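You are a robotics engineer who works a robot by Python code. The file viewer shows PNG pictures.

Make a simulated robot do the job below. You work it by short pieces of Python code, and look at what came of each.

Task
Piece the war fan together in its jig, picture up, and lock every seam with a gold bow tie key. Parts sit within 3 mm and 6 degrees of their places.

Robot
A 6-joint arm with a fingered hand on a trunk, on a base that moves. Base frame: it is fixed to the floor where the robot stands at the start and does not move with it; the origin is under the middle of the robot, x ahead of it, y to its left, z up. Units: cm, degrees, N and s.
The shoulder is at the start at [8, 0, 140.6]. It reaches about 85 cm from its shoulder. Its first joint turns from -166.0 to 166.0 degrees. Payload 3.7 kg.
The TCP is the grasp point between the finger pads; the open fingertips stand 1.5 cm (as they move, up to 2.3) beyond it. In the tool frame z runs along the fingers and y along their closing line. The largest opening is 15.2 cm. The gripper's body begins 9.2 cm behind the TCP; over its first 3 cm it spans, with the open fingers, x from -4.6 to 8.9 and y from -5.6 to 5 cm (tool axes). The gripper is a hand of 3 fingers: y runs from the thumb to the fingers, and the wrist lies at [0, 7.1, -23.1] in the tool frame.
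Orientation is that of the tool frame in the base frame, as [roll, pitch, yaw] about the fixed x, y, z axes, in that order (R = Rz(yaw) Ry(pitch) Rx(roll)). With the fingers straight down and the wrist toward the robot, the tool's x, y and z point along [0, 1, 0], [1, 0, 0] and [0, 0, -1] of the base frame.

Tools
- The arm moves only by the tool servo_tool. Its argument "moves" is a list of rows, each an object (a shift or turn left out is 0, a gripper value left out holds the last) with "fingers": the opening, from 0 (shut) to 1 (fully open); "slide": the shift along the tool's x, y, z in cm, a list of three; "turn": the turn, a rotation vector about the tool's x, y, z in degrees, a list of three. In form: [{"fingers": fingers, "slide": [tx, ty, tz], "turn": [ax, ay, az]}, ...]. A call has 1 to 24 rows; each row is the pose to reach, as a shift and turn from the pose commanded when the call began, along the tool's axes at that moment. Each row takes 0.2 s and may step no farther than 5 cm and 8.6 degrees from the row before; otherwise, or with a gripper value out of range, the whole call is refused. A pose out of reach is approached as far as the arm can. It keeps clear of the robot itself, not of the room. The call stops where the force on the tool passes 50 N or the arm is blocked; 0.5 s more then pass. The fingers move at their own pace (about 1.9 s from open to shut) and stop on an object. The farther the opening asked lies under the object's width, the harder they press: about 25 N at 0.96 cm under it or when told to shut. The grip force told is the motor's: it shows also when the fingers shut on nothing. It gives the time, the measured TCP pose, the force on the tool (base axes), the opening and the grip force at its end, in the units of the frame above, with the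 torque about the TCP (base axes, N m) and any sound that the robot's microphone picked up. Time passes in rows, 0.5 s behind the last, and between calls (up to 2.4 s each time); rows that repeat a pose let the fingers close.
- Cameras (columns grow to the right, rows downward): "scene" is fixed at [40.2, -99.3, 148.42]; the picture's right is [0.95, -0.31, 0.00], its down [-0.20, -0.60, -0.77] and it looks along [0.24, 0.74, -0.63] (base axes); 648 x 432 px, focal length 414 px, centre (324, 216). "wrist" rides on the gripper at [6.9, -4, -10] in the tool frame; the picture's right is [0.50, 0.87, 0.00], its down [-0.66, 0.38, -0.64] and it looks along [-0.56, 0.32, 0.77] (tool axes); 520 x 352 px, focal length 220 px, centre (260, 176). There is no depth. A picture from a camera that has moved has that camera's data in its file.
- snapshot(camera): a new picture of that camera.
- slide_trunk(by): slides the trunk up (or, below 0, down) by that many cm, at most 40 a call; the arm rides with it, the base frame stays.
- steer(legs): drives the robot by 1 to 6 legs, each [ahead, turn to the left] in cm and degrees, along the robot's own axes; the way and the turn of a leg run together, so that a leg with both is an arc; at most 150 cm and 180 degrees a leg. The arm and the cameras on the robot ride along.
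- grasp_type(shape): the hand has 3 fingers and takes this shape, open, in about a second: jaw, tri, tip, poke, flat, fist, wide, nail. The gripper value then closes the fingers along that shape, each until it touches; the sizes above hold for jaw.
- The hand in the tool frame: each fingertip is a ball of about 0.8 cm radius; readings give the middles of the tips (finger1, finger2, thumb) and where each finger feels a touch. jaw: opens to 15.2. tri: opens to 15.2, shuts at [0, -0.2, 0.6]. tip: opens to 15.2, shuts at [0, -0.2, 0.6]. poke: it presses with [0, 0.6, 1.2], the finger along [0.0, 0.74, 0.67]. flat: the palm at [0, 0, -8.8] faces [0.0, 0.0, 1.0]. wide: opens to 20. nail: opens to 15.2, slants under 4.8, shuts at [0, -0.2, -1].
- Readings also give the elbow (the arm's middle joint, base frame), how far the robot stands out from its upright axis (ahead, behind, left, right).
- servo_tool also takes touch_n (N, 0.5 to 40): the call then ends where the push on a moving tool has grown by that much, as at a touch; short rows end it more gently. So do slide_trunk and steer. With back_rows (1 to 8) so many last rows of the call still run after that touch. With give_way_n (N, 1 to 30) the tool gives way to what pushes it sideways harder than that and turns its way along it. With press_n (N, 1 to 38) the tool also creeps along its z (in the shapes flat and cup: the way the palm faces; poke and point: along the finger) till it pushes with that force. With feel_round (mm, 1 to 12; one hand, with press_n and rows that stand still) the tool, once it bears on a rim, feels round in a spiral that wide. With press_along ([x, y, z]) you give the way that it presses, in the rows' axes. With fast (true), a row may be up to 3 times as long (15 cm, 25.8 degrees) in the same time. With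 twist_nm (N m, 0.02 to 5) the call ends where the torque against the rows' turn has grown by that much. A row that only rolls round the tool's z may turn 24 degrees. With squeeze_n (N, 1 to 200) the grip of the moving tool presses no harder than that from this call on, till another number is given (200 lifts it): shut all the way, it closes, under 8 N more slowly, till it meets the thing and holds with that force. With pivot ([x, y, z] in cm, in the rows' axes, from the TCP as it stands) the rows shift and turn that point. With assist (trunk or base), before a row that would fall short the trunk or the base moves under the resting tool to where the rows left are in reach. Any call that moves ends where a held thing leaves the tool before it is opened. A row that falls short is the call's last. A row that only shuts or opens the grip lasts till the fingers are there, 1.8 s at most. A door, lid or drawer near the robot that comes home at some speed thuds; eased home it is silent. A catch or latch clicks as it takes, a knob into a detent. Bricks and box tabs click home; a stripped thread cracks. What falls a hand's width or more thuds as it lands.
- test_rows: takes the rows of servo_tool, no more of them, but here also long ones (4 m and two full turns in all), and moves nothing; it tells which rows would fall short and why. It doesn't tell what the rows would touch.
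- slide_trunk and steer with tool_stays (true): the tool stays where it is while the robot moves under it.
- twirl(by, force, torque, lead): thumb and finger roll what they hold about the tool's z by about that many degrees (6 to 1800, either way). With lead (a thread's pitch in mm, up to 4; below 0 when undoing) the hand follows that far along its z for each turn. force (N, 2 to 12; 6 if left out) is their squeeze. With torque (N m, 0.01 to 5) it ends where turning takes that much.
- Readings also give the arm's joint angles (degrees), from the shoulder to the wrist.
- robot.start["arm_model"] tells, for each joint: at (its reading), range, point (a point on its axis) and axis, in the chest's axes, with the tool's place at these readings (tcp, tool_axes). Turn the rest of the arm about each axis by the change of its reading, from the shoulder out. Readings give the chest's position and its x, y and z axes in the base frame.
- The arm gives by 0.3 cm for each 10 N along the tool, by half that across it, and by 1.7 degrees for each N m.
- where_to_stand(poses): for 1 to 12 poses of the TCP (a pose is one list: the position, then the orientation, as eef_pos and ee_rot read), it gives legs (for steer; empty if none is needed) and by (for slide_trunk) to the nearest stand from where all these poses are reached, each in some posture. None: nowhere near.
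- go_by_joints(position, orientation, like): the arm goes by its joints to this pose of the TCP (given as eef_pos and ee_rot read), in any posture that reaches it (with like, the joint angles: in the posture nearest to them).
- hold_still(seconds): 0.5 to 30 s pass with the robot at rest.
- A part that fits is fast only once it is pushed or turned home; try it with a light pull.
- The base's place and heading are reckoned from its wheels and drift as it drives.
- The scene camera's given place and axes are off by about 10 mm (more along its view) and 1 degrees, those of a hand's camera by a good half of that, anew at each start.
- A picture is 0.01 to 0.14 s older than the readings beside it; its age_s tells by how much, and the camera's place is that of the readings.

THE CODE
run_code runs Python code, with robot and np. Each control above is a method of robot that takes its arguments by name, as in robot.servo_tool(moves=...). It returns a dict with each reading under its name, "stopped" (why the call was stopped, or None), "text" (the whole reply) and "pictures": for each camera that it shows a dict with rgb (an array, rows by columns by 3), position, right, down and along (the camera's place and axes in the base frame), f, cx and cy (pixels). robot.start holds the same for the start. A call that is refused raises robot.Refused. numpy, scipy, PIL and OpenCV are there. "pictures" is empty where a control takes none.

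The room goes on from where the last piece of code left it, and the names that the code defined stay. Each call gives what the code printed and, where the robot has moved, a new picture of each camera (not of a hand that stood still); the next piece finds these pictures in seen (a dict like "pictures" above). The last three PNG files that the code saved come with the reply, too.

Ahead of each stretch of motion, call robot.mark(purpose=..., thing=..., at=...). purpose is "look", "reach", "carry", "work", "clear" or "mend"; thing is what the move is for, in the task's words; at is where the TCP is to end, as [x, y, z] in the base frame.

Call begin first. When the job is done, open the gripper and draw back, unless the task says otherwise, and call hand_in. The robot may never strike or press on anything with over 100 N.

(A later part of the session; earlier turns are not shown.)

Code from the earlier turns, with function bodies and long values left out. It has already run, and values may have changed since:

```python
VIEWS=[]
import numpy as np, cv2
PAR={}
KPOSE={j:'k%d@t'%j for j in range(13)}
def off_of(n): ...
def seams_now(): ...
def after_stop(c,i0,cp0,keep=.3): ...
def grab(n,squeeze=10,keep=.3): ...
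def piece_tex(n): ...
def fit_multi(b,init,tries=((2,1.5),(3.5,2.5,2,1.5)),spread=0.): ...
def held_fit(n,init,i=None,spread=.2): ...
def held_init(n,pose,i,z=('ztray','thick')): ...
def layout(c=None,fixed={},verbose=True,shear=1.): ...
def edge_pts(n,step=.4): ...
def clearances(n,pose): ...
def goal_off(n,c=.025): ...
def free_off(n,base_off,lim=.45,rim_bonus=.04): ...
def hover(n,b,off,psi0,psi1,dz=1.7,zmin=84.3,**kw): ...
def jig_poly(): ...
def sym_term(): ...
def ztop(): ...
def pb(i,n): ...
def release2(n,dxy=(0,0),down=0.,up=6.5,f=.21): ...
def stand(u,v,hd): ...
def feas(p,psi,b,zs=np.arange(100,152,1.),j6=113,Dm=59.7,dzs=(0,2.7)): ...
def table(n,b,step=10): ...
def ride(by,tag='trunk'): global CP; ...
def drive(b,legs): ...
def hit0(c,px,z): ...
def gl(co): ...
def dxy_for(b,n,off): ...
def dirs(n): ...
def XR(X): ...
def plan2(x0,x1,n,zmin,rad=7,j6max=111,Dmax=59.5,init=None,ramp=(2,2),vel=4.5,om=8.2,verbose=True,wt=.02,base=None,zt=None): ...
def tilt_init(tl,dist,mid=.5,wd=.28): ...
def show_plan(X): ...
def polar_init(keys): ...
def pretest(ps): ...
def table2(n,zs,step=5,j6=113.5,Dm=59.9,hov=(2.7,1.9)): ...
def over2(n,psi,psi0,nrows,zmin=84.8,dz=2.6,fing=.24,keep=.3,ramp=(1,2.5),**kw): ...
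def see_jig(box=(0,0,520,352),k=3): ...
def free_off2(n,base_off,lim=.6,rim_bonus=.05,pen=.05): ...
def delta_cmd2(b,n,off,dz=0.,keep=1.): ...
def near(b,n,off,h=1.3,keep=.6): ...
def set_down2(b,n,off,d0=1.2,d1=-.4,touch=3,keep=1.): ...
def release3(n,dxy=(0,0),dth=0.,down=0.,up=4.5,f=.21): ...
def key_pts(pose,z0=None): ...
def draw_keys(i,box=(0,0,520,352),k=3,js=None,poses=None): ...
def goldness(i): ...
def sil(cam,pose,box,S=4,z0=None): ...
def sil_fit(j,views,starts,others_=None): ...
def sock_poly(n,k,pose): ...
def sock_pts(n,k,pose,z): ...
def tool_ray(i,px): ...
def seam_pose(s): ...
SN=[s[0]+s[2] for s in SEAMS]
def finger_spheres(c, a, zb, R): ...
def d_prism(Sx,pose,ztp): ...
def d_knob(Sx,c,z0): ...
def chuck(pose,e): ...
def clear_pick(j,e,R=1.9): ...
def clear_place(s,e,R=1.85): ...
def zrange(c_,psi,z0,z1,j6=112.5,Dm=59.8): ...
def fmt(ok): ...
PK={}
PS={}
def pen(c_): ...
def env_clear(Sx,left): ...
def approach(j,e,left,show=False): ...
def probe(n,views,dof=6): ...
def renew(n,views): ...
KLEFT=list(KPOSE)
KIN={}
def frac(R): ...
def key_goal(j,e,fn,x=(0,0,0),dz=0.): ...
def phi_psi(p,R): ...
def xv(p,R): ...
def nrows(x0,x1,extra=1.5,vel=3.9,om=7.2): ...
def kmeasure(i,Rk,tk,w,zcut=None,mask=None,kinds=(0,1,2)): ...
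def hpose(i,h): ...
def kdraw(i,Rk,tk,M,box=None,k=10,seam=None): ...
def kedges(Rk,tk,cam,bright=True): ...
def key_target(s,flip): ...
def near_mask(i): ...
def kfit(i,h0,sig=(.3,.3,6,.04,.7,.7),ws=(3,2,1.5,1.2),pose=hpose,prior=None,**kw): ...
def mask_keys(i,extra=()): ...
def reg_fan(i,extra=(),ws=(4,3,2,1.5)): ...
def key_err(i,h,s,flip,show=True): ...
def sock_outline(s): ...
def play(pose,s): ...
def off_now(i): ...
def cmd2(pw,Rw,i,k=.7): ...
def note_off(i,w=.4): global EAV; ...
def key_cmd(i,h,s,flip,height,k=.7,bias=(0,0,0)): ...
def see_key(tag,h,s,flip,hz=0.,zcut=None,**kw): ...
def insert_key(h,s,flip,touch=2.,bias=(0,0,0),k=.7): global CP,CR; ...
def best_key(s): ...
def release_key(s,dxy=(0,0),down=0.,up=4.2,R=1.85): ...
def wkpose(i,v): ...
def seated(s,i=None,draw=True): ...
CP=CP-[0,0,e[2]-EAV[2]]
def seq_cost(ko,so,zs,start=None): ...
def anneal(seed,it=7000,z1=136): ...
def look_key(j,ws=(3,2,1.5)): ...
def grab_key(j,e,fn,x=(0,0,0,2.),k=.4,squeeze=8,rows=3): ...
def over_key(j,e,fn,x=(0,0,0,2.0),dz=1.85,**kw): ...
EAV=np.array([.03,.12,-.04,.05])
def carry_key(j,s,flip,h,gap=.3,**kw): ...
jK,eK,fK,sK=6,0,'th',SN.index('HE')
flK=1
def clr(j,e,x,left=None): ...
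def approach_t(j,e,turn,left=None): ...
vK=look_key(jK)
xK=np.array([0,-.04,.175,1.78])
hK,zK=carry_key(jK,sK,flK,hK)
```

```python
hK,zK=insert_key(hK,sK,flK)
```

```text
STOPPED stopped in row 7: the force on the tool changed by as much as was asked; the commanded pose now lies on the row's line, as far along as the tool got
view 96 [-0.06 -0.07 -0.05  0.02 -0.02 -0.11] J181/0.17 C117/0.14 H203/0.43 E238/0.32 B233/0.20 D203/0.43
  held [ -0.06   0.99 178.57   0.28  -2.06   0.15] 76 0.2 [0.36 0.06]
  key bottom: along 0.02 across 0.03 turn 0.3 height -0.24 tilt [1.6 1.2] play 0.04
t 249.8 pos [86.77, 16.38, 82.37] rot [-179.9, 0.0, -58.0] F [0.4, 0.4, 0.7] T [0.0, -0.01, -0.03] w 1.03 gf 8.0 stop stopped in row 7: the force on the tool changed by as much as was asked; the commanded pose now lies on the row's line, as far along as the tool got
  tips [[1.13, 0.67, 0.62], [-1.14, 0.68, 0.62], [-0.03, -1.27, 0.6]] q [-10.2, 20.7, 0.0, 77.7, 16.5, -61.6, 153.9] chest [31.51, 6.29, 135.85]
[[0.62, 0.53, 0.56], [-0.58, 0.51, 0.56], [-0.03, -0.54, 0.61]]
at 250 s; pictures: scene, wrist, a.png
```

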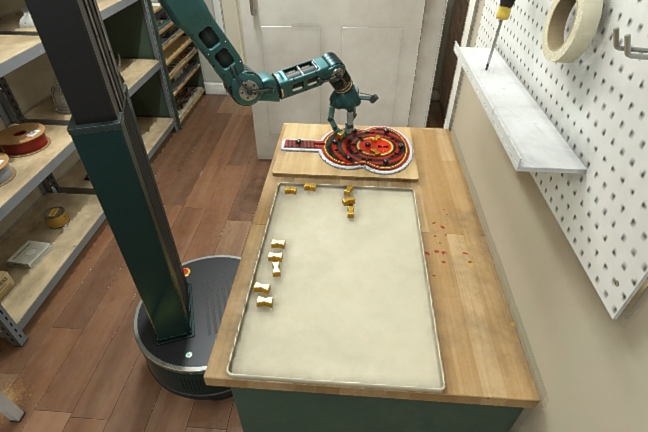

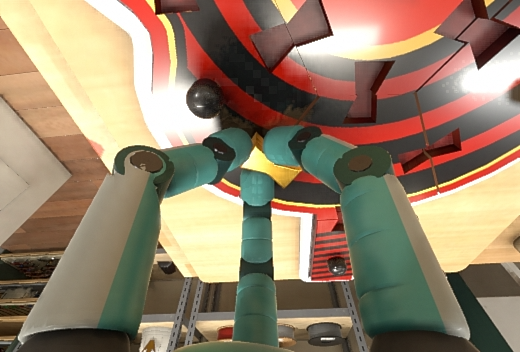

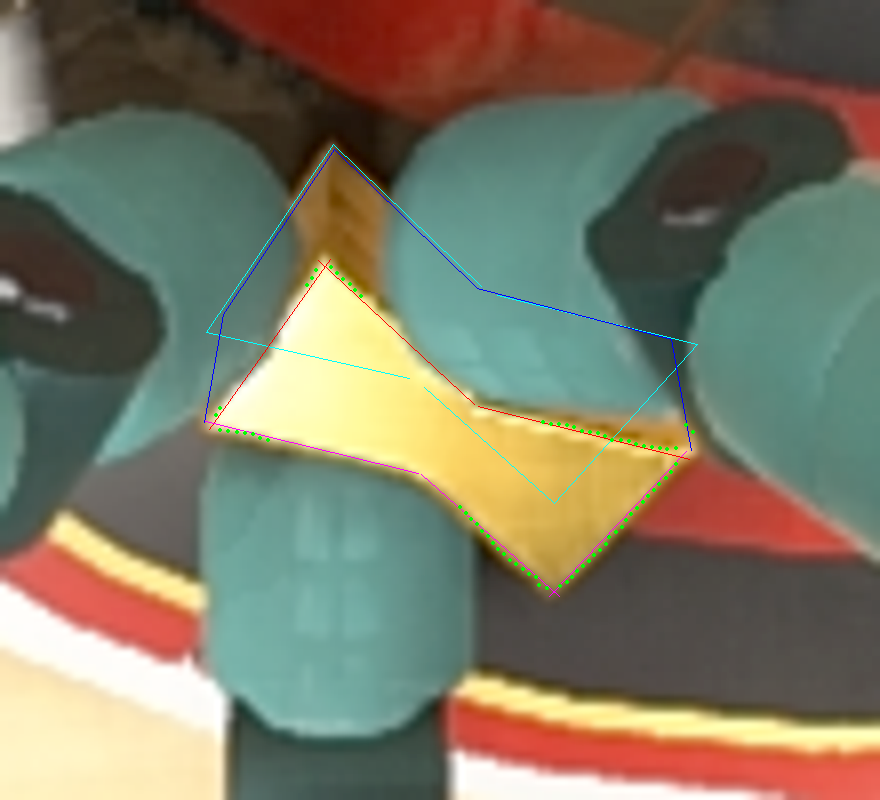

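```python
def after_key(s,names=None):
    i=len(VIEWS)-1;reg_fan(i);v=seated(s)
    for n in (names or SN[s]):
        d=probe(n,[i],3)
    note_off(i);print(EAV.round(2),KLEFT,[SN[k] for k in KIN])
c=release_key(sK);after_key(sK,'HED')
```

```text
t 252.2 pos [87.0, 16.17, 86.73] rot [-179.8, 0.0, -58.0] F [-1.0, -0.2, -0.1] T [0.0, 0.01, -0.01] w 2.24 gf 0.0 stop None
  tips [[1.65, 0.9, 0.59], [-1.57, 0.88, 0.57], [0.04, -1.82, 0.53]] q [-10.2, 21.7, 0.0, 85.4, 15.5, -69.8, 156.5] chest [31.49, 6.27, 135.86]
  view 97 camTCP [86.99 16.28 86.81] [-179.78   -0.12  -58.12] cmd [86.79 16.37 86.56] [180.     0.   -58.08]
view 97 [-0.02 -0.03 -0.07  0.06 -0.03 -0.01] J166/0.14 C183/0.11 H193/0.49 E203/0.26 B255/0.16 D157/0.46
  HE key off [-0.03 -0.02  1.09] top over fan 0.60 +-0.09 tilt [-1.4  0. ] 60 0.35
H [ 0.02 -0.02 -0.18] +- [0.01 0.01 0.13] ['97/H:n192,0.24']
E [ 0.01  0.   -0.01] +- [0.01 0.   0.1 ] ['97/E:n203,0.22']
D [-0.03 -0.   -0.12] +- [0.01 0.01 0.11] ['97/D:n158,0.21']
[-0.02  0.11 -0.08  0.07] [0, 1, 2, 3, 4, 5, 7, 9, 10, 11] ['AD', 'GD', 'HE']
at 252 s; pictures: scene, wrist, a.png
```

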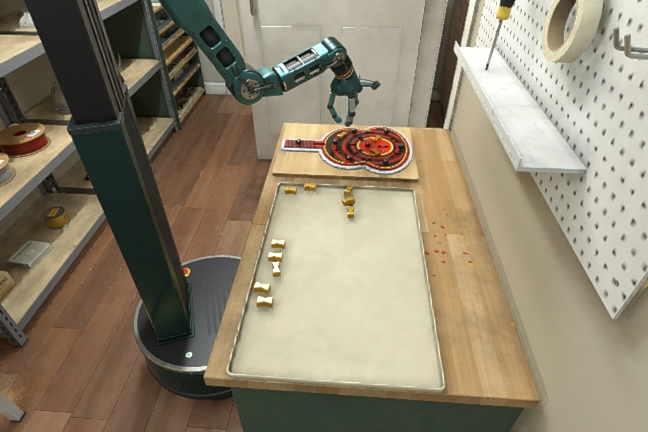

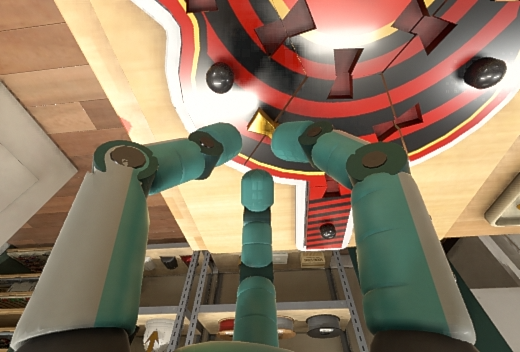

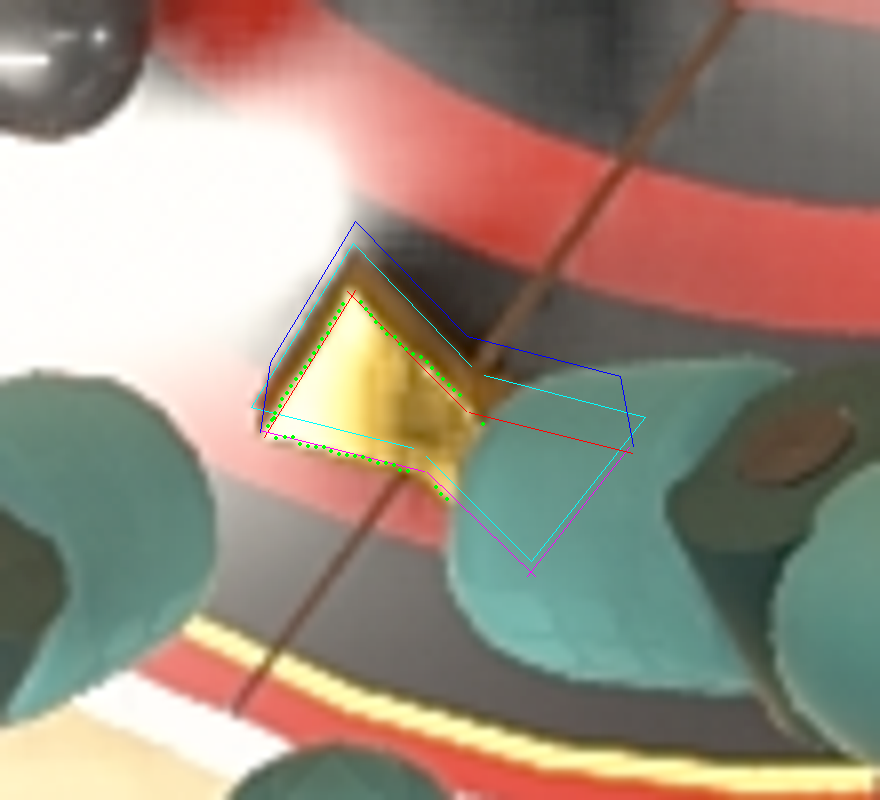

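```python
jK,eK,fK,sK=5,0,'th',SN.index('BH');flK=1
print(PK[jK,eK,fK][0],fmt(PK[jK,eK,fK][1]),PS[sK,1,fK][0],fmt(PS[sK,1,fK][1]))
approach(jK,eK,KLEFT,True);xK=approach_t(jK,eK,2.)
c=over_key(jK,eK,fK,xK);vK=look_key(jK)
```

```text
9 134-137 94 132-146
key 5 end 0 shift [ 0.01 -0.  ] turn -0.0 R 2.01 {7: 0.58, 5: 0.43, 'wall': 0.43}
[-0.    0.    0.1   2.07] {7: 0.48, 5: 0.42, 'wall': 0.42}
plan2 n11 cost 6.8 step 3.4/5.1 Dmax 49.4 j6 75 j7 -169..-157 el 102 tilt 0 z 82.1-86.6
every row is in reach
t 254.9 pos [63.09, -7.17, 82.31] rot [-180.0, 0.3, -109.8] F [0.6, 0.1, 0.2] T [0.01, -0.01, 0.01] w 2.64 gf 0.1 stop None
  tips [[1.83, 1.01, 0.68], [-1.9, 1.0, 0.61], [-0.06, -2.08, 0.61]] q [31.4, -15.9, 0.0, 120.9, 9.1, -66.0, 166.5] chest [31.49, 6.27, 135.86]
  view 98 camTCP [63.15 -7.1  82.41] [ 179.92    0.3  -109.75] cmd [63.15 -6.99 82.12] [-180.      0.   -109.82]
view [-0.02 -0.02 -0.06 -0.08 -0.15 -0.08] ['98/K:n55,0.23', '98/C:n106,0.27', '98/H:n35,0.40', '98/E:n12,0.23', '98/B:n102,0.48', '98/J:n68,0.10'] 
 key 5 sil [-0.02 -0.08  2.4 ] edges [-0.01 -0.   -0.7 ] 130 0.32
at 255 s; pictures: scene, wrist, b.png
```

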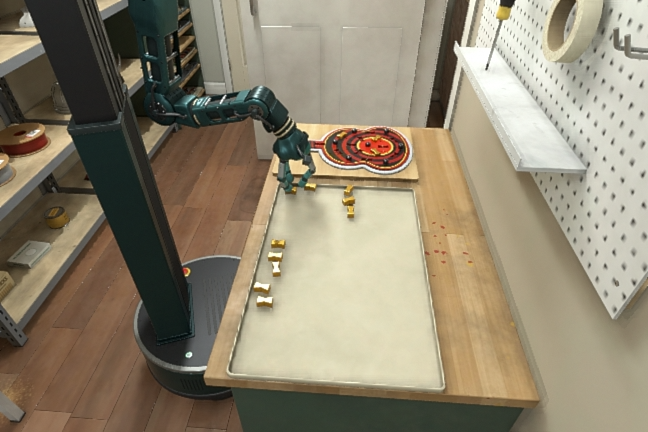

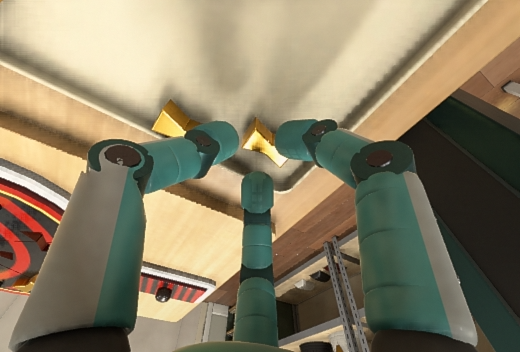

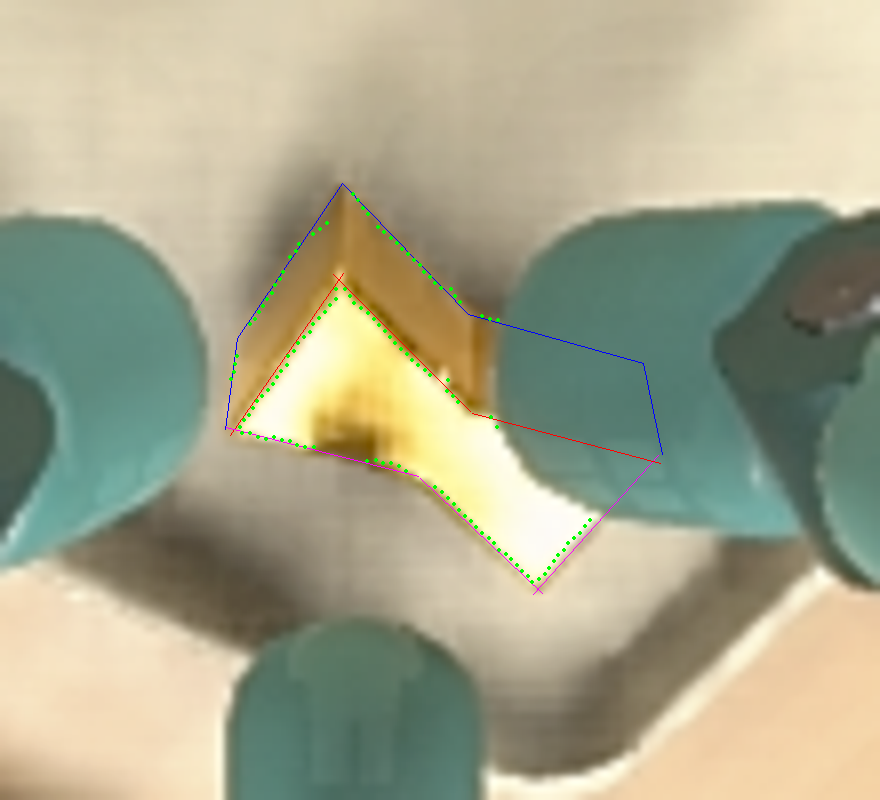

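```python
PAR[KPOSE[jK]][:]=vK;print(off_now(len(VIEWS)-1));hK=grab_key(jK,eK,fK,xK);print(hK)
```

```text
[ 0.01550817  0.13568605 -0.22790119  0.01125927]
t 257.9 pos [63.01, -7.1, 80.46] rot [179.9, 0.1, -110.8] F [-0.1, -1.1, -0.4] T [-0.01, -0.02, -0.02] w 1.13 gf 7.5 stop None
  tips [[1.17, 0.69, 0.58], [-1.04, 0.67, 0.59], [-0.03, -1.16, 0.61]] q [30.8, -16.4, 0.0, 116.9, 8.3, -61.4, 167.4] chest [31.49, 6.27, 135.86]
  view 99 camTCP [63.06 -7.01 80.43] [ 179.77    0.14 -110.76] cmd [63.15 -6.99 80.21] [-180.      0.   -110.55]
[[0.68, 0.56, 0.65], [-0.53, 0.5, 0.57], [0.09, -0.63, 0.61]]
view [ 0.02 -0.07 -0.03 -0.11 -0.18 -0.07] held [ -0.02   0.82 178.23   0.3    0.     0.  ] -> [  0.01   1.07 179.66   0.4    0.39   0.13] 71 0.37
[  0.01080185   1.0683305  179.66424941   0.4034655    0.38868926   0.12993295]
at 258 s; pictures: scene, wrist, b.png
```

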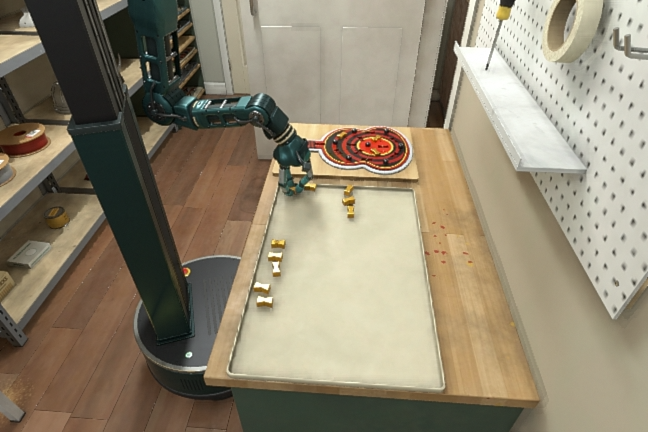

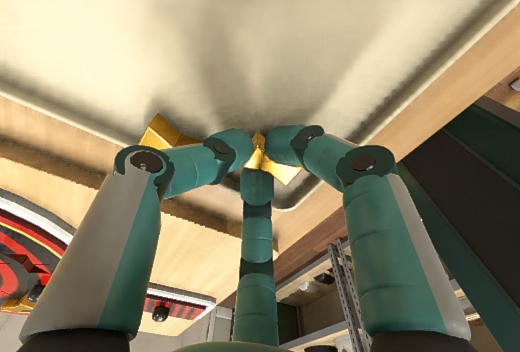

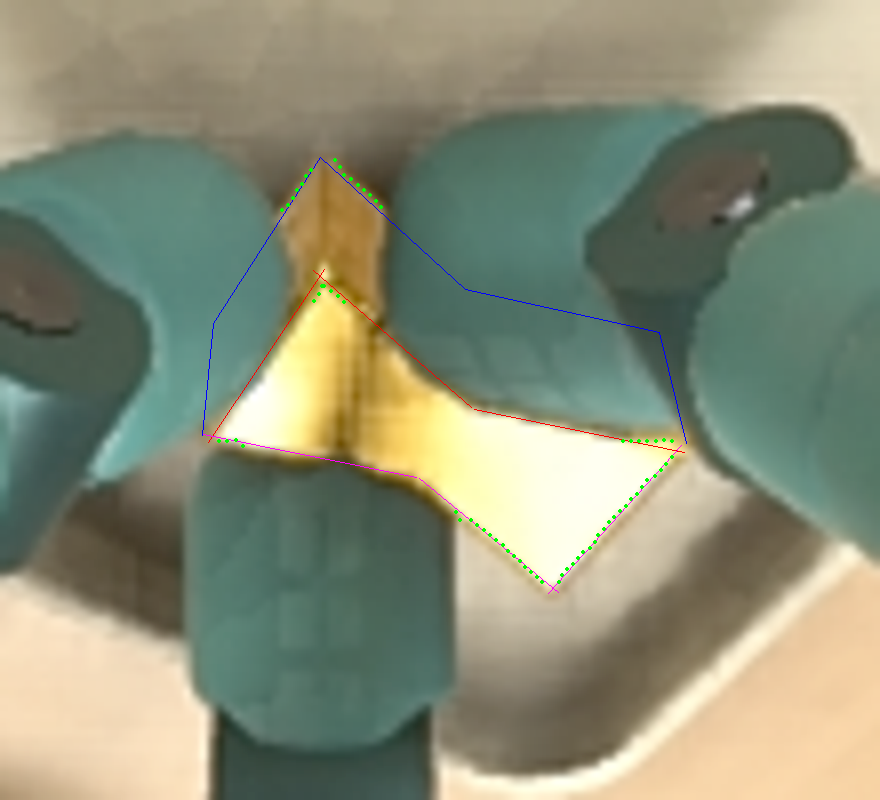

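```python
hK,zK=carry_key(jK,sK,flK,hK)
```

```text
plan2 n18 cost 7.7 step 1.8/7.2 Dmax 51.4 j6 108 j7 -168..-86 el 102 tilt 0 z 82.3-87.4
every row is in reach
t 262.6 pos [81.12, 7.75, 83.19] rot [-180.0, 0.1, 7.4] F [0.0, 0.2, 0.2] T [0.02, -0.02, -0.04] w 1.13 gf 8.0 stop None
  tips [[1.17, 0.69, 0.58], [-1.04, 0.67, 0.59], [0.0, -1.11, 0.66]] q [5.8, 23.1, 0.0, 75.3, 40.3, -105.8, 84.3] chest [31.48, 6.26, 135.86]
[[0.64, 0.53, 0.59], [-0.48, 0.45, 0.56], [-0.01, -0.53, 0.59]]
view 100 [ 0.06 -0.08  0.01  0.01 -0.13  0.12] J198/0.17 C126/0.36 H276/0.38 A178/0.27 B123/0.22 D171/0.54
  held [  0.05   1.06 179.88   0.36   0.06   0.82] 68 0.19 [-0.13  0.26]
  key bottom: along -0.13 across 0.03 turn 0.4 height 0.38 tilt [-0.7 -0. ] play -0.03
  e [ 0.05  0.26 -0.12 -0.13]
at 263 s; pictures: scene, wrist, a.png
```

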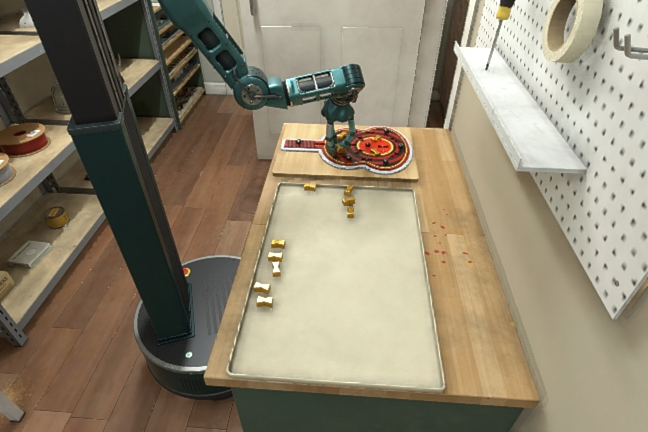

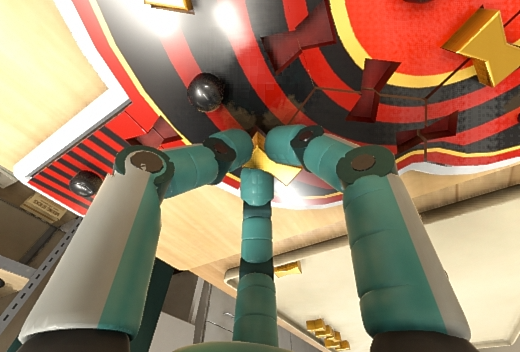

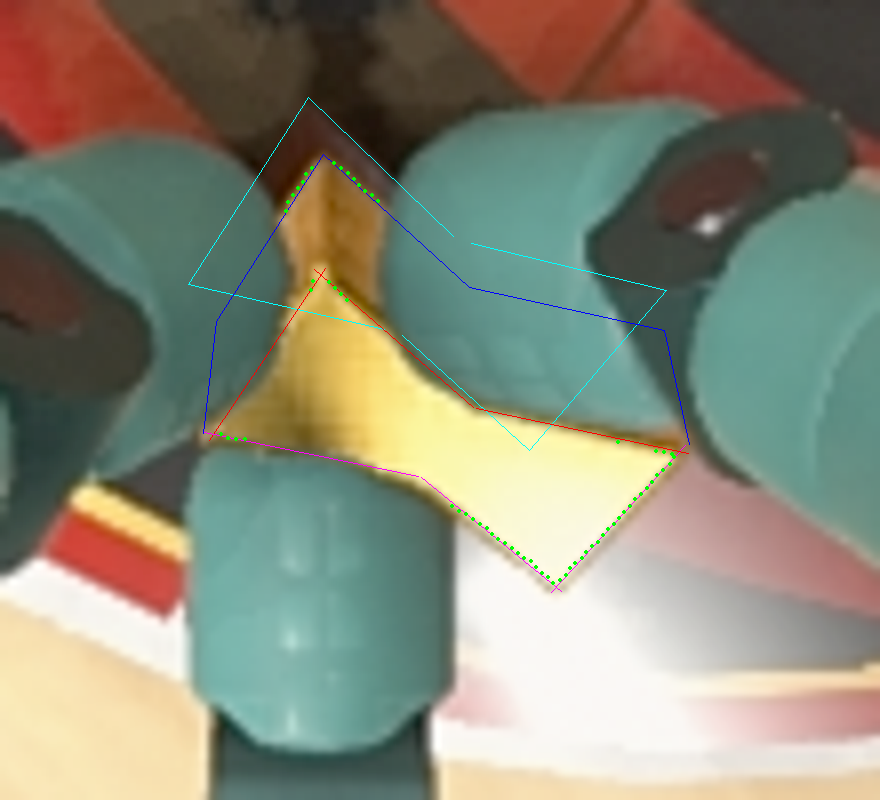

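```python
hK,zK=insert_key(hK,sK,flK,k=.6)
```

```text
STOPPED stopped in row 7: the force on the tool changed by as much as was asked; the commanded pose now lies on the row's line, as far along as the tool got
view 101 [-0.06 -0.    0.03 -0.08 -0.12  0.19] J208/0.16 C110/0.37 H281/0.39 A168/0.27 B127/0.19 D186/0.50
  held [  0.06   1.06 179.74   0.35  -0.12   1.33] 56 0.19 [-0.17  0.  ]
  key bottom: along -0.03 across 0.03 turn -0.3 height -0.42 tilt [-1.3  0.1] play 0.04
t 264.7 pos [81.06, 7.75, 82.35] rot [180.0, 0.2, 7.1] F [0.1, 0.6, 0.8] T [0.0, 0.01, -0.03] w 1.13 gf 7.3 stop stopped in row 7: the force on the tool changed by as much as was asked; the commanded pose now lies on the row's line, as far along as the tool got
  tips [[1.17, 0.69, 0.58], [-1.04, 0.67, 0.59], [0.0, -1.11, 0.66]] q [5.7, 22.9, 0.0, 73.8, 40.0, -104.2, 83.7] chest [31.49, 6.27, 135.86]
[[0.7, 0.44, 0.59], [-0.61, 0.52, 0.61], [0.04, -0.61, 0.55]]
at 265 s; pictures: scene, wrist, a.png
```

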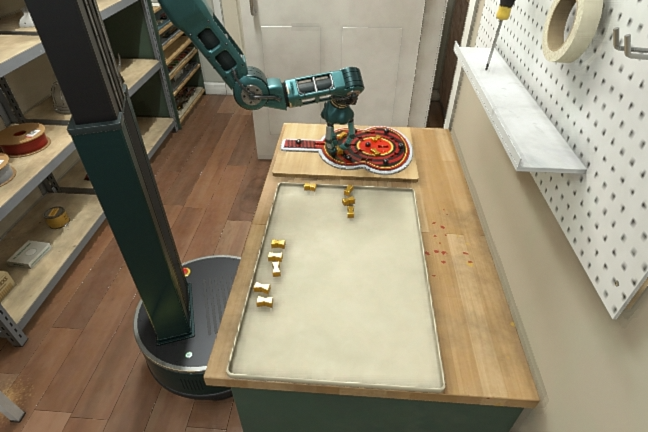

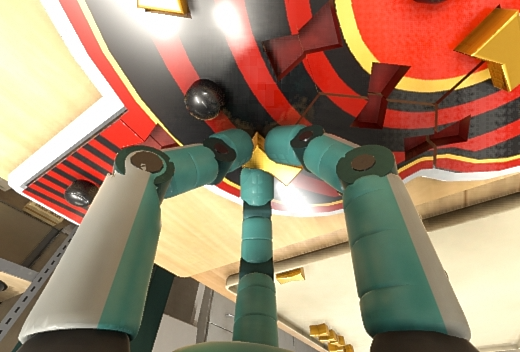

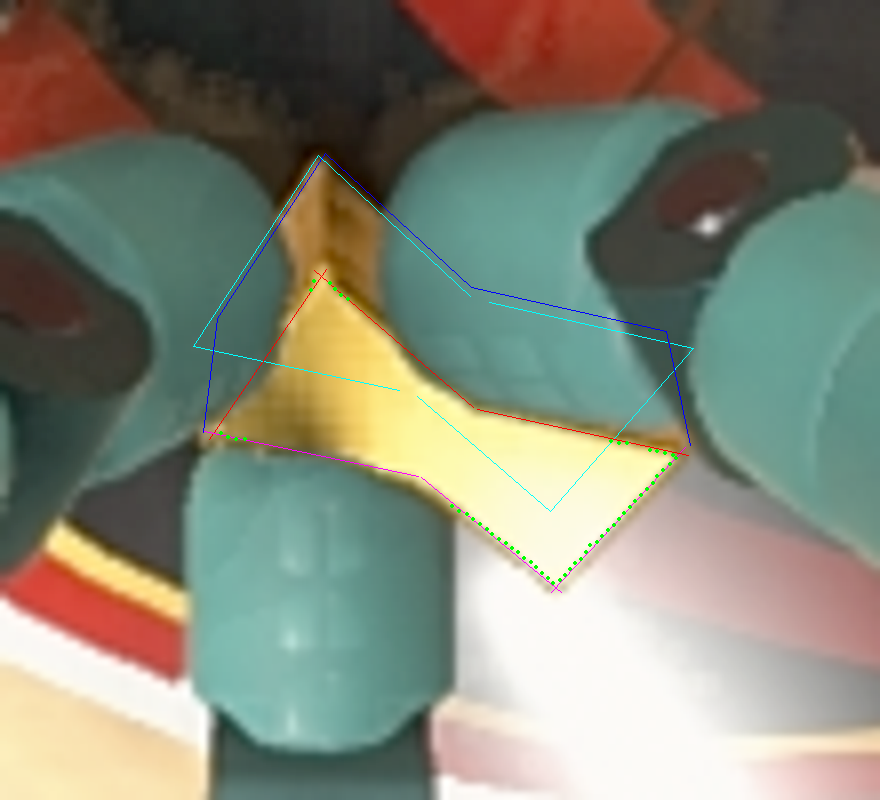

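```python
c=release_key(sK,up=3.5);after_key(sK,'BHCD')
```

```text
t 267.1 pos [81.04, 7.79, 85.91] rot [180.0, 0.2, 7.1] F [0.1, 0.3, 0.0] T [0.03, 0.02, 0.02] w 2.07 gf 0.0 stop None
  tips [[1.63, 0.84, 0.63], [-1.65, 0.96, 0.57], [-0.05, -1.95, 0.67]] q [5.7, 23.2, 0.0, 81.2, 41.6, -110.0, 88.9] chest [31.5, 6.27, 135.86]
  view 102 camTCP [81.1   7.82 85.94] [180.     0.14   7.03] cmd [81.2   8.04 85.69] [180.     0.     7.17]
view 102 [ 0.03 -0.03 -0.01 -0.1  -0.1   0.06] J176/0.14 C133/0.33 H221/0.29 A204/0.24 B159/0.24 D154/0.44
  BH key off [-0.01 -0.   -1.7 ] top over fan 0.91 +-0.08 tilt [-0.1  0.9] 62 0.43
B [0.   0.01 0.09] +- [0.01 0.01 0.14] ['102/B:n160,0.16']
H [-0.   -0.02 -0.06] +- [0.01 0.01 0.08] ['102/H:n219,0.23']
C [-0.01 -0.    0.08] +- [0.01 0.02 0.17] ['102/C:n131,0.29']
D [-0.02  0.02  0.05] +- [0.   0.01 0.11] ['102/D:n152,0.22']
[ 0.02  0.17 -0.15  0.08] [0, 1, 2, 3, 4, 7, 9, 10, 11] ['AD', 'GD', 'HE', 'BH']
at 267 s; pictures: scene, wrist, a.png
```

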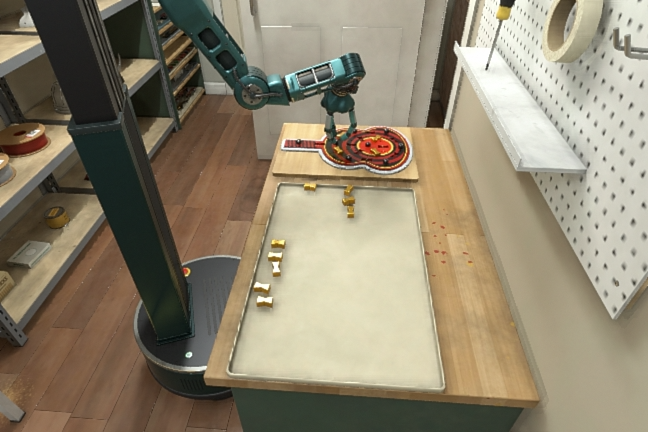

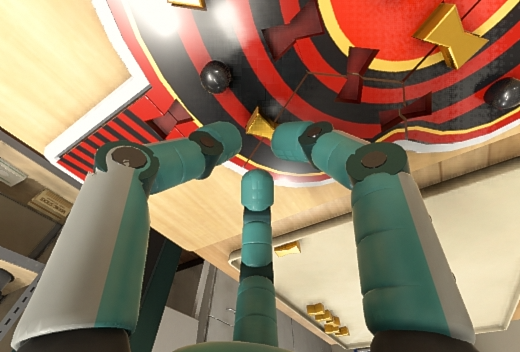

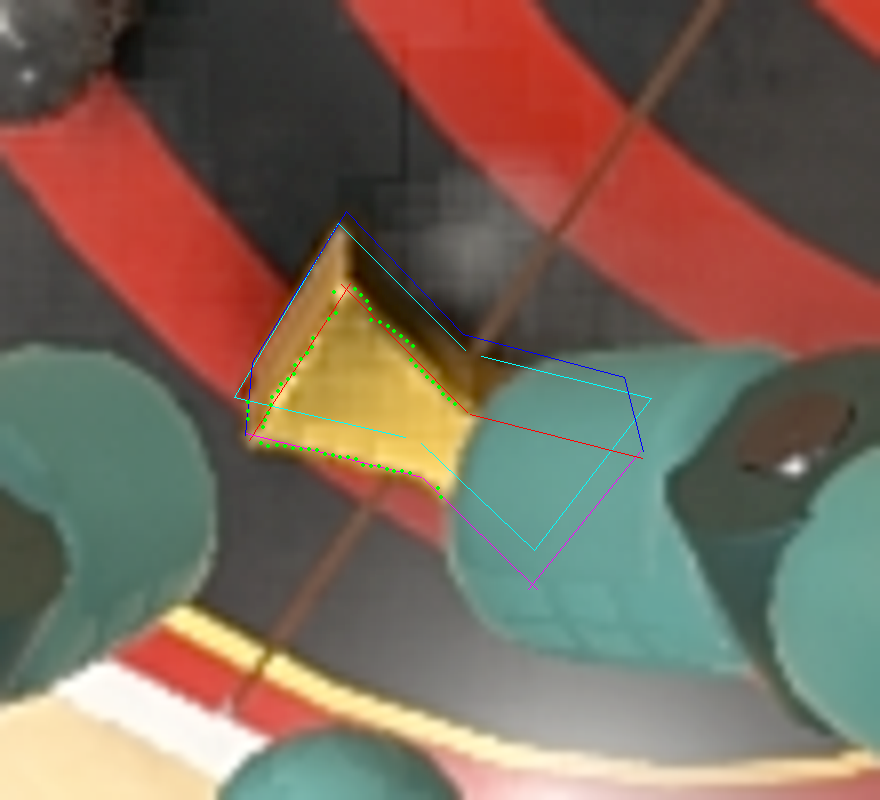

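```python
jK,eK,fK,sK=9,1,'f1',SN.index('HC');flK=1
print(PK[jK,eK,fK][0],fmt(PK[jK,eK,fK][1]),PS[sK,0,fK][0],fmt(PS[sK,0,fK][1]))
xK=approach(jK,eK,KLEFT,True)
c=over_key(jK,eK,fK,xK);vK=look_key(jK)
```

```text
15 121-149 89 132-149
key 9 end 1 shift [0.01 0.  ] turn 0.2 R 1.87 {9: 0.34, 'wall': 0.34}
plan2 n17 cost 6.6 step 1.5/6.8 Dmax 50.7 j6 110 j7 -160..-88 el 103 tilt 0 z 82.1-86.1
every row is in reach
t 271.0 pos [77.15, -12.3, 82.17] rot [179.7, 0.2, -100.5] F [0.5, 0.0, -0.7] T [0.04, 0.01, 0.01] w 2.07 gf 0.1 stop None
  tips [[1.63, 0.84, 0.63], [-1.71, 0.94, 0.7], [-0.05, -1.95, 0.67]] q [27.7, 9.4, 0.0, 93.6, 13.0, -65.3, 160.3] chest [31.49, 6.28, 135.86]
  view 103 camTCP [ 77.3  -12.31  82.05] [ 179.66    0.27 -100.48] cmd [ 77.41 -12.21  82.06] [-180.      0.   -100.32]
view [ 0.05  0.02  0.09 -0.07 -0.09  0.08] ['103/K:n53,0.22', '103/K:n115,0.50', '103/C:n105,0.16', '103/H:n122,0.36', '103/G:n11,0.37', '103/A:n94,0.32', '103/B:n103,0.39', '103/D:n28,0.13', '103/J:n100,0.22'] 
 key 9 sil [-0.02 -0.04  3.89] edges [ 0.04 -0.03  1.36] 122 0.31
at 271 s; pictures: scene, wrist, b.png
```

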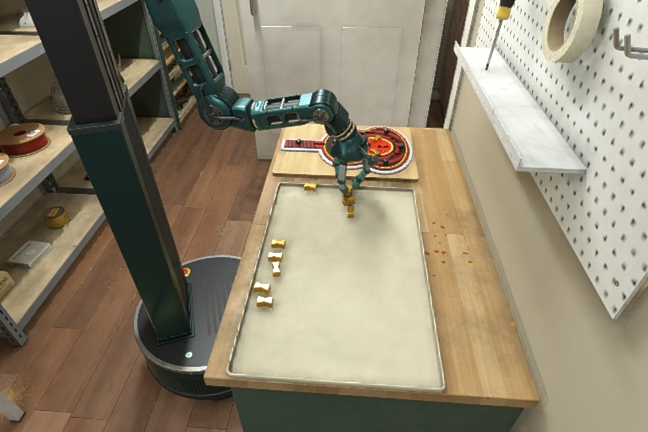

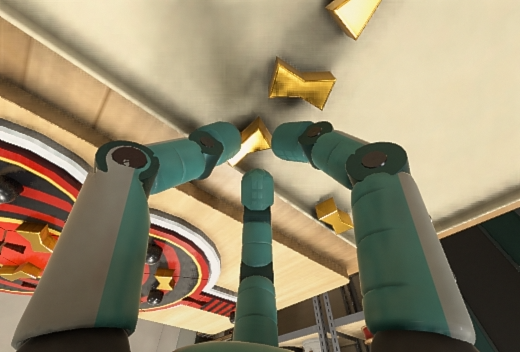

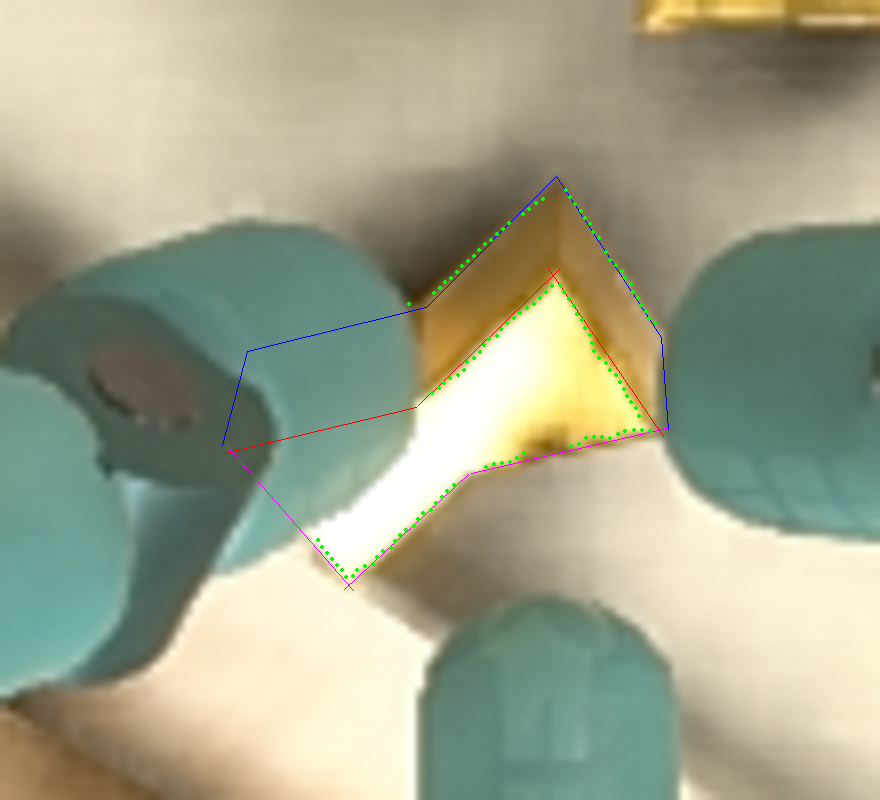

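```python
PAR[KPOSE[jK]][:]=vK;print(off_now(len(VIEWS)-1));hK=grab_key(jK,eK,fK,xK);print(hK)
```

```text
[ 0.07102803  0.07774974 -0.0833583   0.08701215]
t 273.8 pos [77.53, -12.52, 80.3] rot [179.7, 0.1, -99.1] F [0.1, 1.2, -1.2] T [-0.02, 0.02, -0.03] w 1.03 gf 5.5 stop None
  tips [[1.23, 0.67, 0.57], [-1.22, 0.74, 0.63], [-0.04, -1.24, 0.55]] q [28.0, 9.7, 0.0, 89.3, 14.6, -61.8, 157.3] chest [31.49, 6.27, 135.86]
  view 104 camTCP [ 77.38 -12.44  80.44] [179.77   0.05 -99.17] cmd [ 77.49 -12.29  80.23] [-180.      0.    -98.96]
[[0.54, 0.4, 0.58], [-0.73, 0.24, 0.58], [-0.17, -0.68, 0.59]]
view [ 0.13 -0.02 -0.09  0.11 -0.03  0.17] held [  -0.82   -0.4  -120.19    0.25    0.      0.  ] -> [  -0.79   -0.41 -120.07    0.29   -0.18    0.42] 70 0.37
[  -0.7851932    -0.40809402 -120.0712474     0.28533162   -0.18289505    0.42158011]
at 274 s; pictures: scene, wrist, b.png
```

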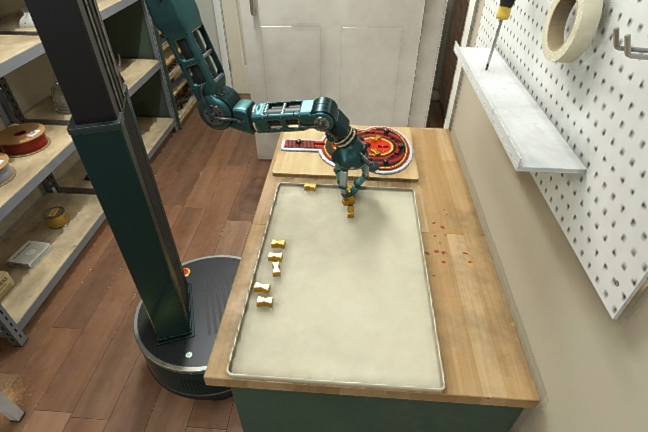

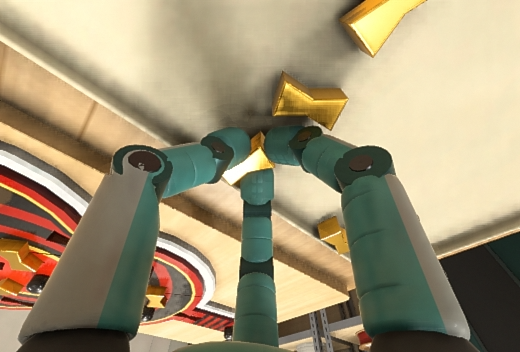

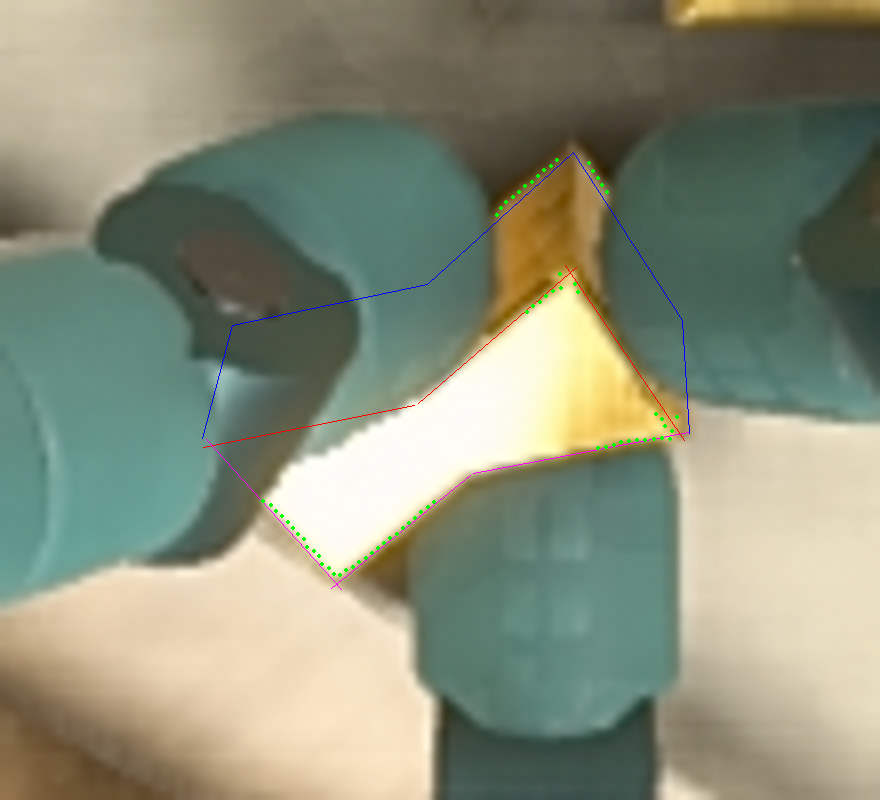

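```python
hK,zK=carry_key(jK,sK,flK,hK)
```

```text
plan2 n17 cost 7.5 step 1.9/7.0 Dmax 49.0 j6 107 j7 -158..-92 el 103 tilt 0 z 82.3-87.3
every row is in reach
t 278.5 pos [78.07, 13.08, 83.08] rot [179.9, 0.1, 9.4] F [-0.4, 0.6, 0.7] T [-0.01, -0.02, 0.02] w 1.02 gf 8.1 stop None
  tips [[1.23, 0.67, 0.57], [-1.14, 0.58, 0.61], [-0.04, -1.24, 0.55]] q [-1.3, 17.3, 0.0, 84.2, 40.8, -104.9, 90.4] chest [31.52, 6.28, 135.86]
[[0.49, 0.41, 0.62], [-0.63, 0.24, 0.59], [-0.13, -0.69, 0.64]]
view 105 [-0.15  0.02  0.03  0.    0.02  0.06] J193/0.39 C45/0.25 H190/0.40 A22/0.35 B217/0.26 D184/0.43
  held [  -0.79   -0.45 -119.82    0.28   -2.06    0.75] 63 0.26 [0.3  0.64]
  key bottom: along 0.09 across -0.03 turn 0.4 height 0.34 tilt [-1.   2.2] play -0.07
  e [ 0.1   0.09 -0.18 -0.06]
at 278 s; pictures: scene, wrist, a.png
```

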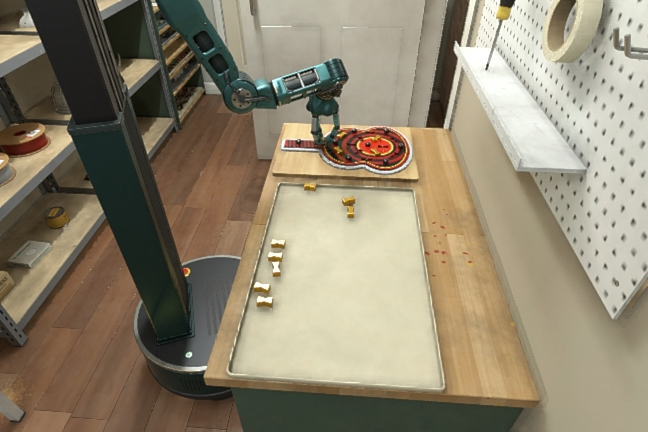

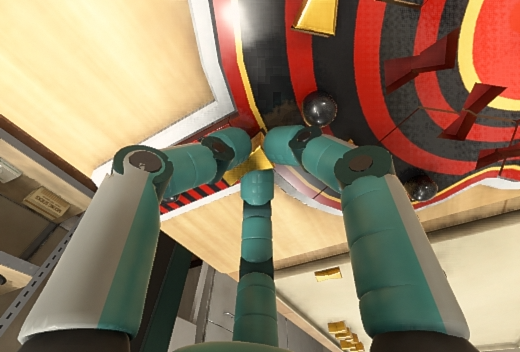

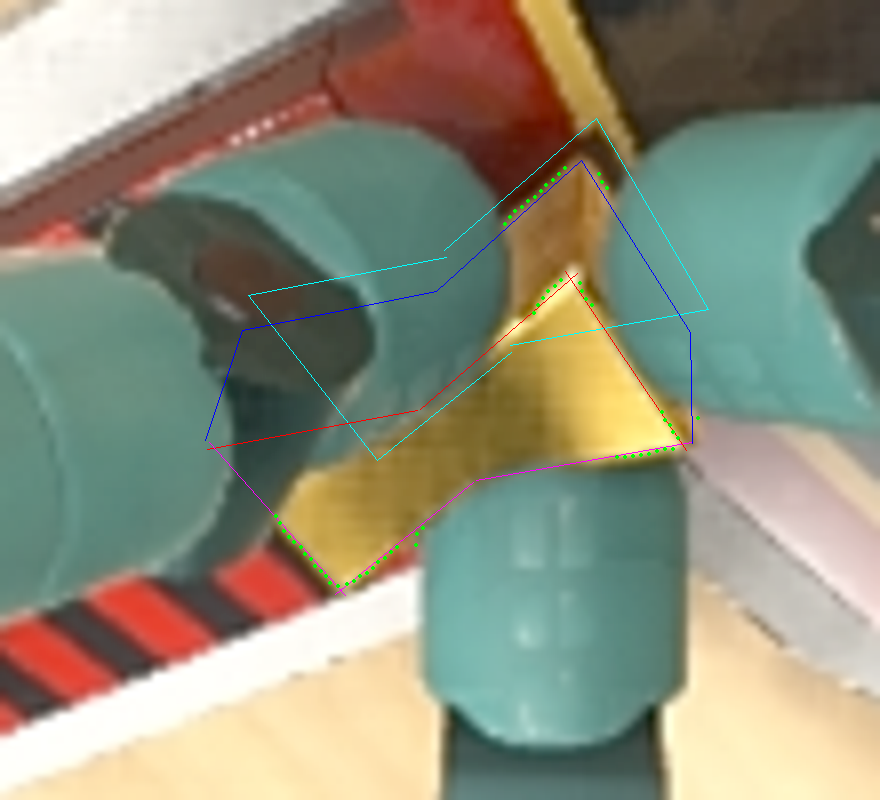

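```python
print(best_key(sK));hK,zK=insert_key(hK,sK,flK,k=.6)
```

```text
(array([ 0.00177427, -0.00159306, -1.4597447 ]), np.float64(0.04321489833766411))
STOPPED stopped in row 6: the force on the tool changed by as much as was asked; the commanded pose now lies on the row's line, as far along as the tool got
view 106 [ 0.12 -0.06 -0.11 -0.09 -0.03  0.12] J190/0.33 C53/0.54 H216/0.38 B227/0.24 D179/0.50
  held [  -0.82   -0.44 -119.62    0.27   -2.08   -0.15] 53 0.28 [0.25 0.12]
  key bottom: along 0.12 across 0.02 turn 0.0 height -0.18 tilt [-0.1  2.3] play -0.10
t 280.1 pos [78.0, 13.02, 82.48] rot [179.9, 0.2, 9.0] F [-0.2, -0.3, -0.4] T [-0.04, 0.03, 0.01] w 1.08 gf 8.1 stop stopped in row 6: the force on the tool changed by as much as was asked; the commanded pose now lies on the row's line, as far along as the tool got
  tips [[1.23, 0.67, 0.57], [-1.17, 0.75, 0.6], [-0.04, -1.24, 0.55]] q [-1.3, 17.1, 0.0, 83.3, 40.7, -103.8, 90.0] chest [31.49, 6.27, 135.86]
[[0.61, 0.41, 0.61], [-0.68, 0.26, 0.6], [-0.12, -0.74, 0.7]]
at 280 s; pictures: scene, wrist, a.png
```

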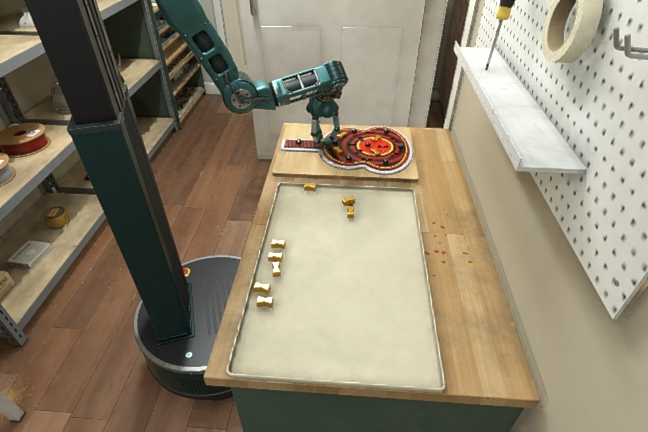

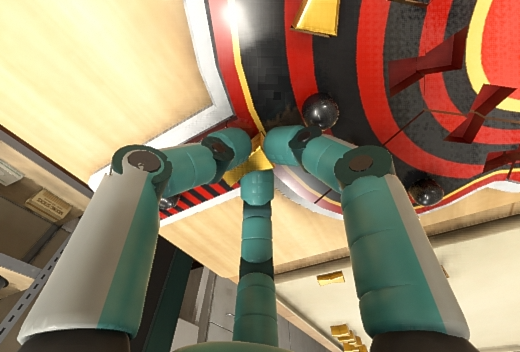

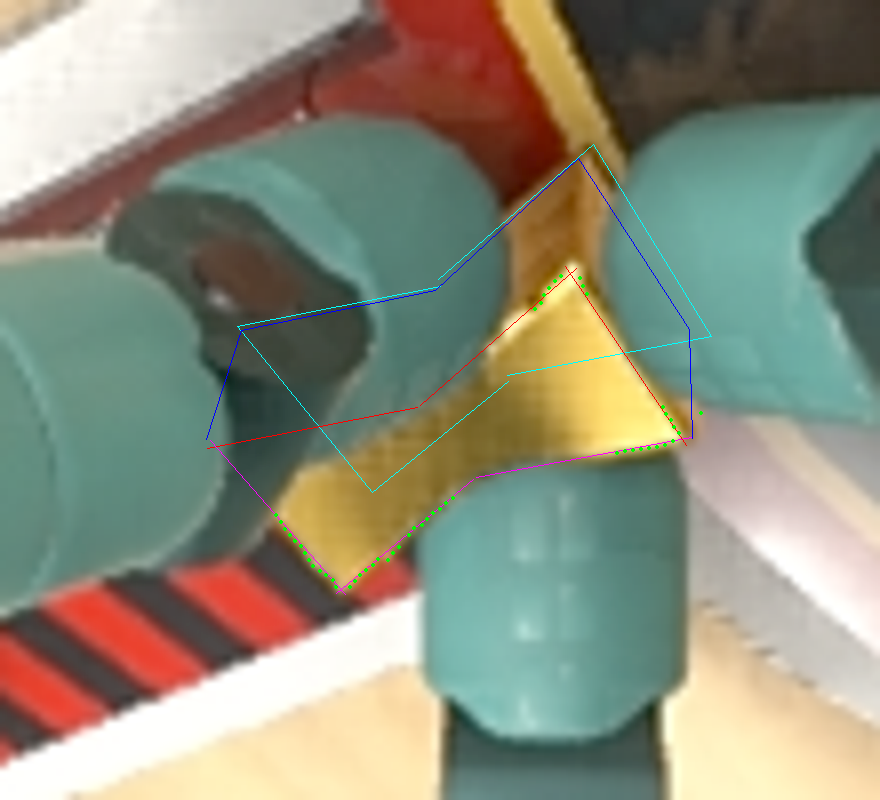

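```python
i=len(VIEWS)-1
for n in 'CHB': probe(n,[i],3);probe(n,[i-1],3)
print({k:PAR[k] for k in ['zjig','thick','zin','key'] }, ztop())
print(CP,off_now(i))
```

```text
C [0.01 0.04 0.33] +- [0.02 0.02 0.57] ['106/C:n51,0.17']
C [ 0.    0.01 -0.1 ] +- [0.02 0.02 0.59] ['105/C:n45,0.23']
H [ 0.01  0.02 -0.38] +- [0.   0.01 0.11] ['106/H:n201,0.22']
H [ 0.   -0.03  0.04] +- [0.01 0.01 0.13] ['105/H:n196,0.23']
B [ 0.01 -0.    0.06] +- [0.01 0.01 0.13] ['106/B:n227,0.21']
B [ 0.01 -0.01  0.05] +- [0.01 0.01 0.13] ['105/B:n217,0.24']
{'zjig': array([79.6251294]), 'thick': array([1.06595478]), 'zin': array([0.12408598]), 'key': array([1.59652562, 0.88156754, 0.43203857, 1.56721804, 0.04447646])} 80.8151701598757
[78.22587312 13.01432379 82.28605149] [ 0.13391461  0.07709153 -0.1813693   0.1570531 ]
at 280 s; pictures: none, as the robot has not moved
```

```python
T=key_target(sK,flK);cur,_=key_err(len(VIEWS)-1,hK,sK,flK);d=T[:2]-cur[:2];print(d)
c=release_key(sK,dxy=d*.7,down=.1,up=3.5);after_key(sK,'HCB')
```

```text
key bottom: along 0.12 across 0.02 turn 0.0 height -0.18 tilt [-0.1  2.3] play -0.10
[ 0.11632715 -0.02282017]
t 282.6 pos [78.3, 12.85, 85.95] rot [179.9, 0.1, 9.0] F [1.2, 0.7, 0.2] T [0.01, 0.03, -0.02] w 2.19 gf 0.0 stop None
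  tips [[1.56, 0.91, 0.63], [-1.62, 0.88, 0.61], [0.02, -1.81, 0.6]] q [-1.0, 18.2, 0.0, 89.3, 42.1, -109.2, 94.6] chest [31.49, 6.28, 135.86]
  view 107 camTCP [78.18 12.68 85.91] [179.77   0.03   8.87] cmd [78.31 13.   85.69] [180.    0.    9.2]
view 107 [ 0.12  0.08  0.05  0.06 -0.06  0.2 ] J221/0.33 C44/0.82 H197/0.48 A120/0.26 B203/0.29 D185/0.51
  HC key off [-0.11  0.05 -0.76] top over fan 0.71 +-0.24 tilt [-0.8  0.5] 62 0.33
H [ 0.04  0.04 -0.23] +- [0.01 0.01 0.13] ['107/H:n180,0.26']
C [-0.    0.06  0.7 ] +- [0.02 0.02 0.28] ['107/C:n55,0.42']
B [-0.01  0.01  0.01] +- [0.01 0.01 0.13] ['107/B:n202,0.20']
[ 0.01  0.2  -0.2   0.1 ] [0, 1, 2, 3, 4, 7, 10, 11] ['AD', 'GD', 'HE', 'BH', 'HC']
at 283 s; pictures: scene, wrist, a.png
```

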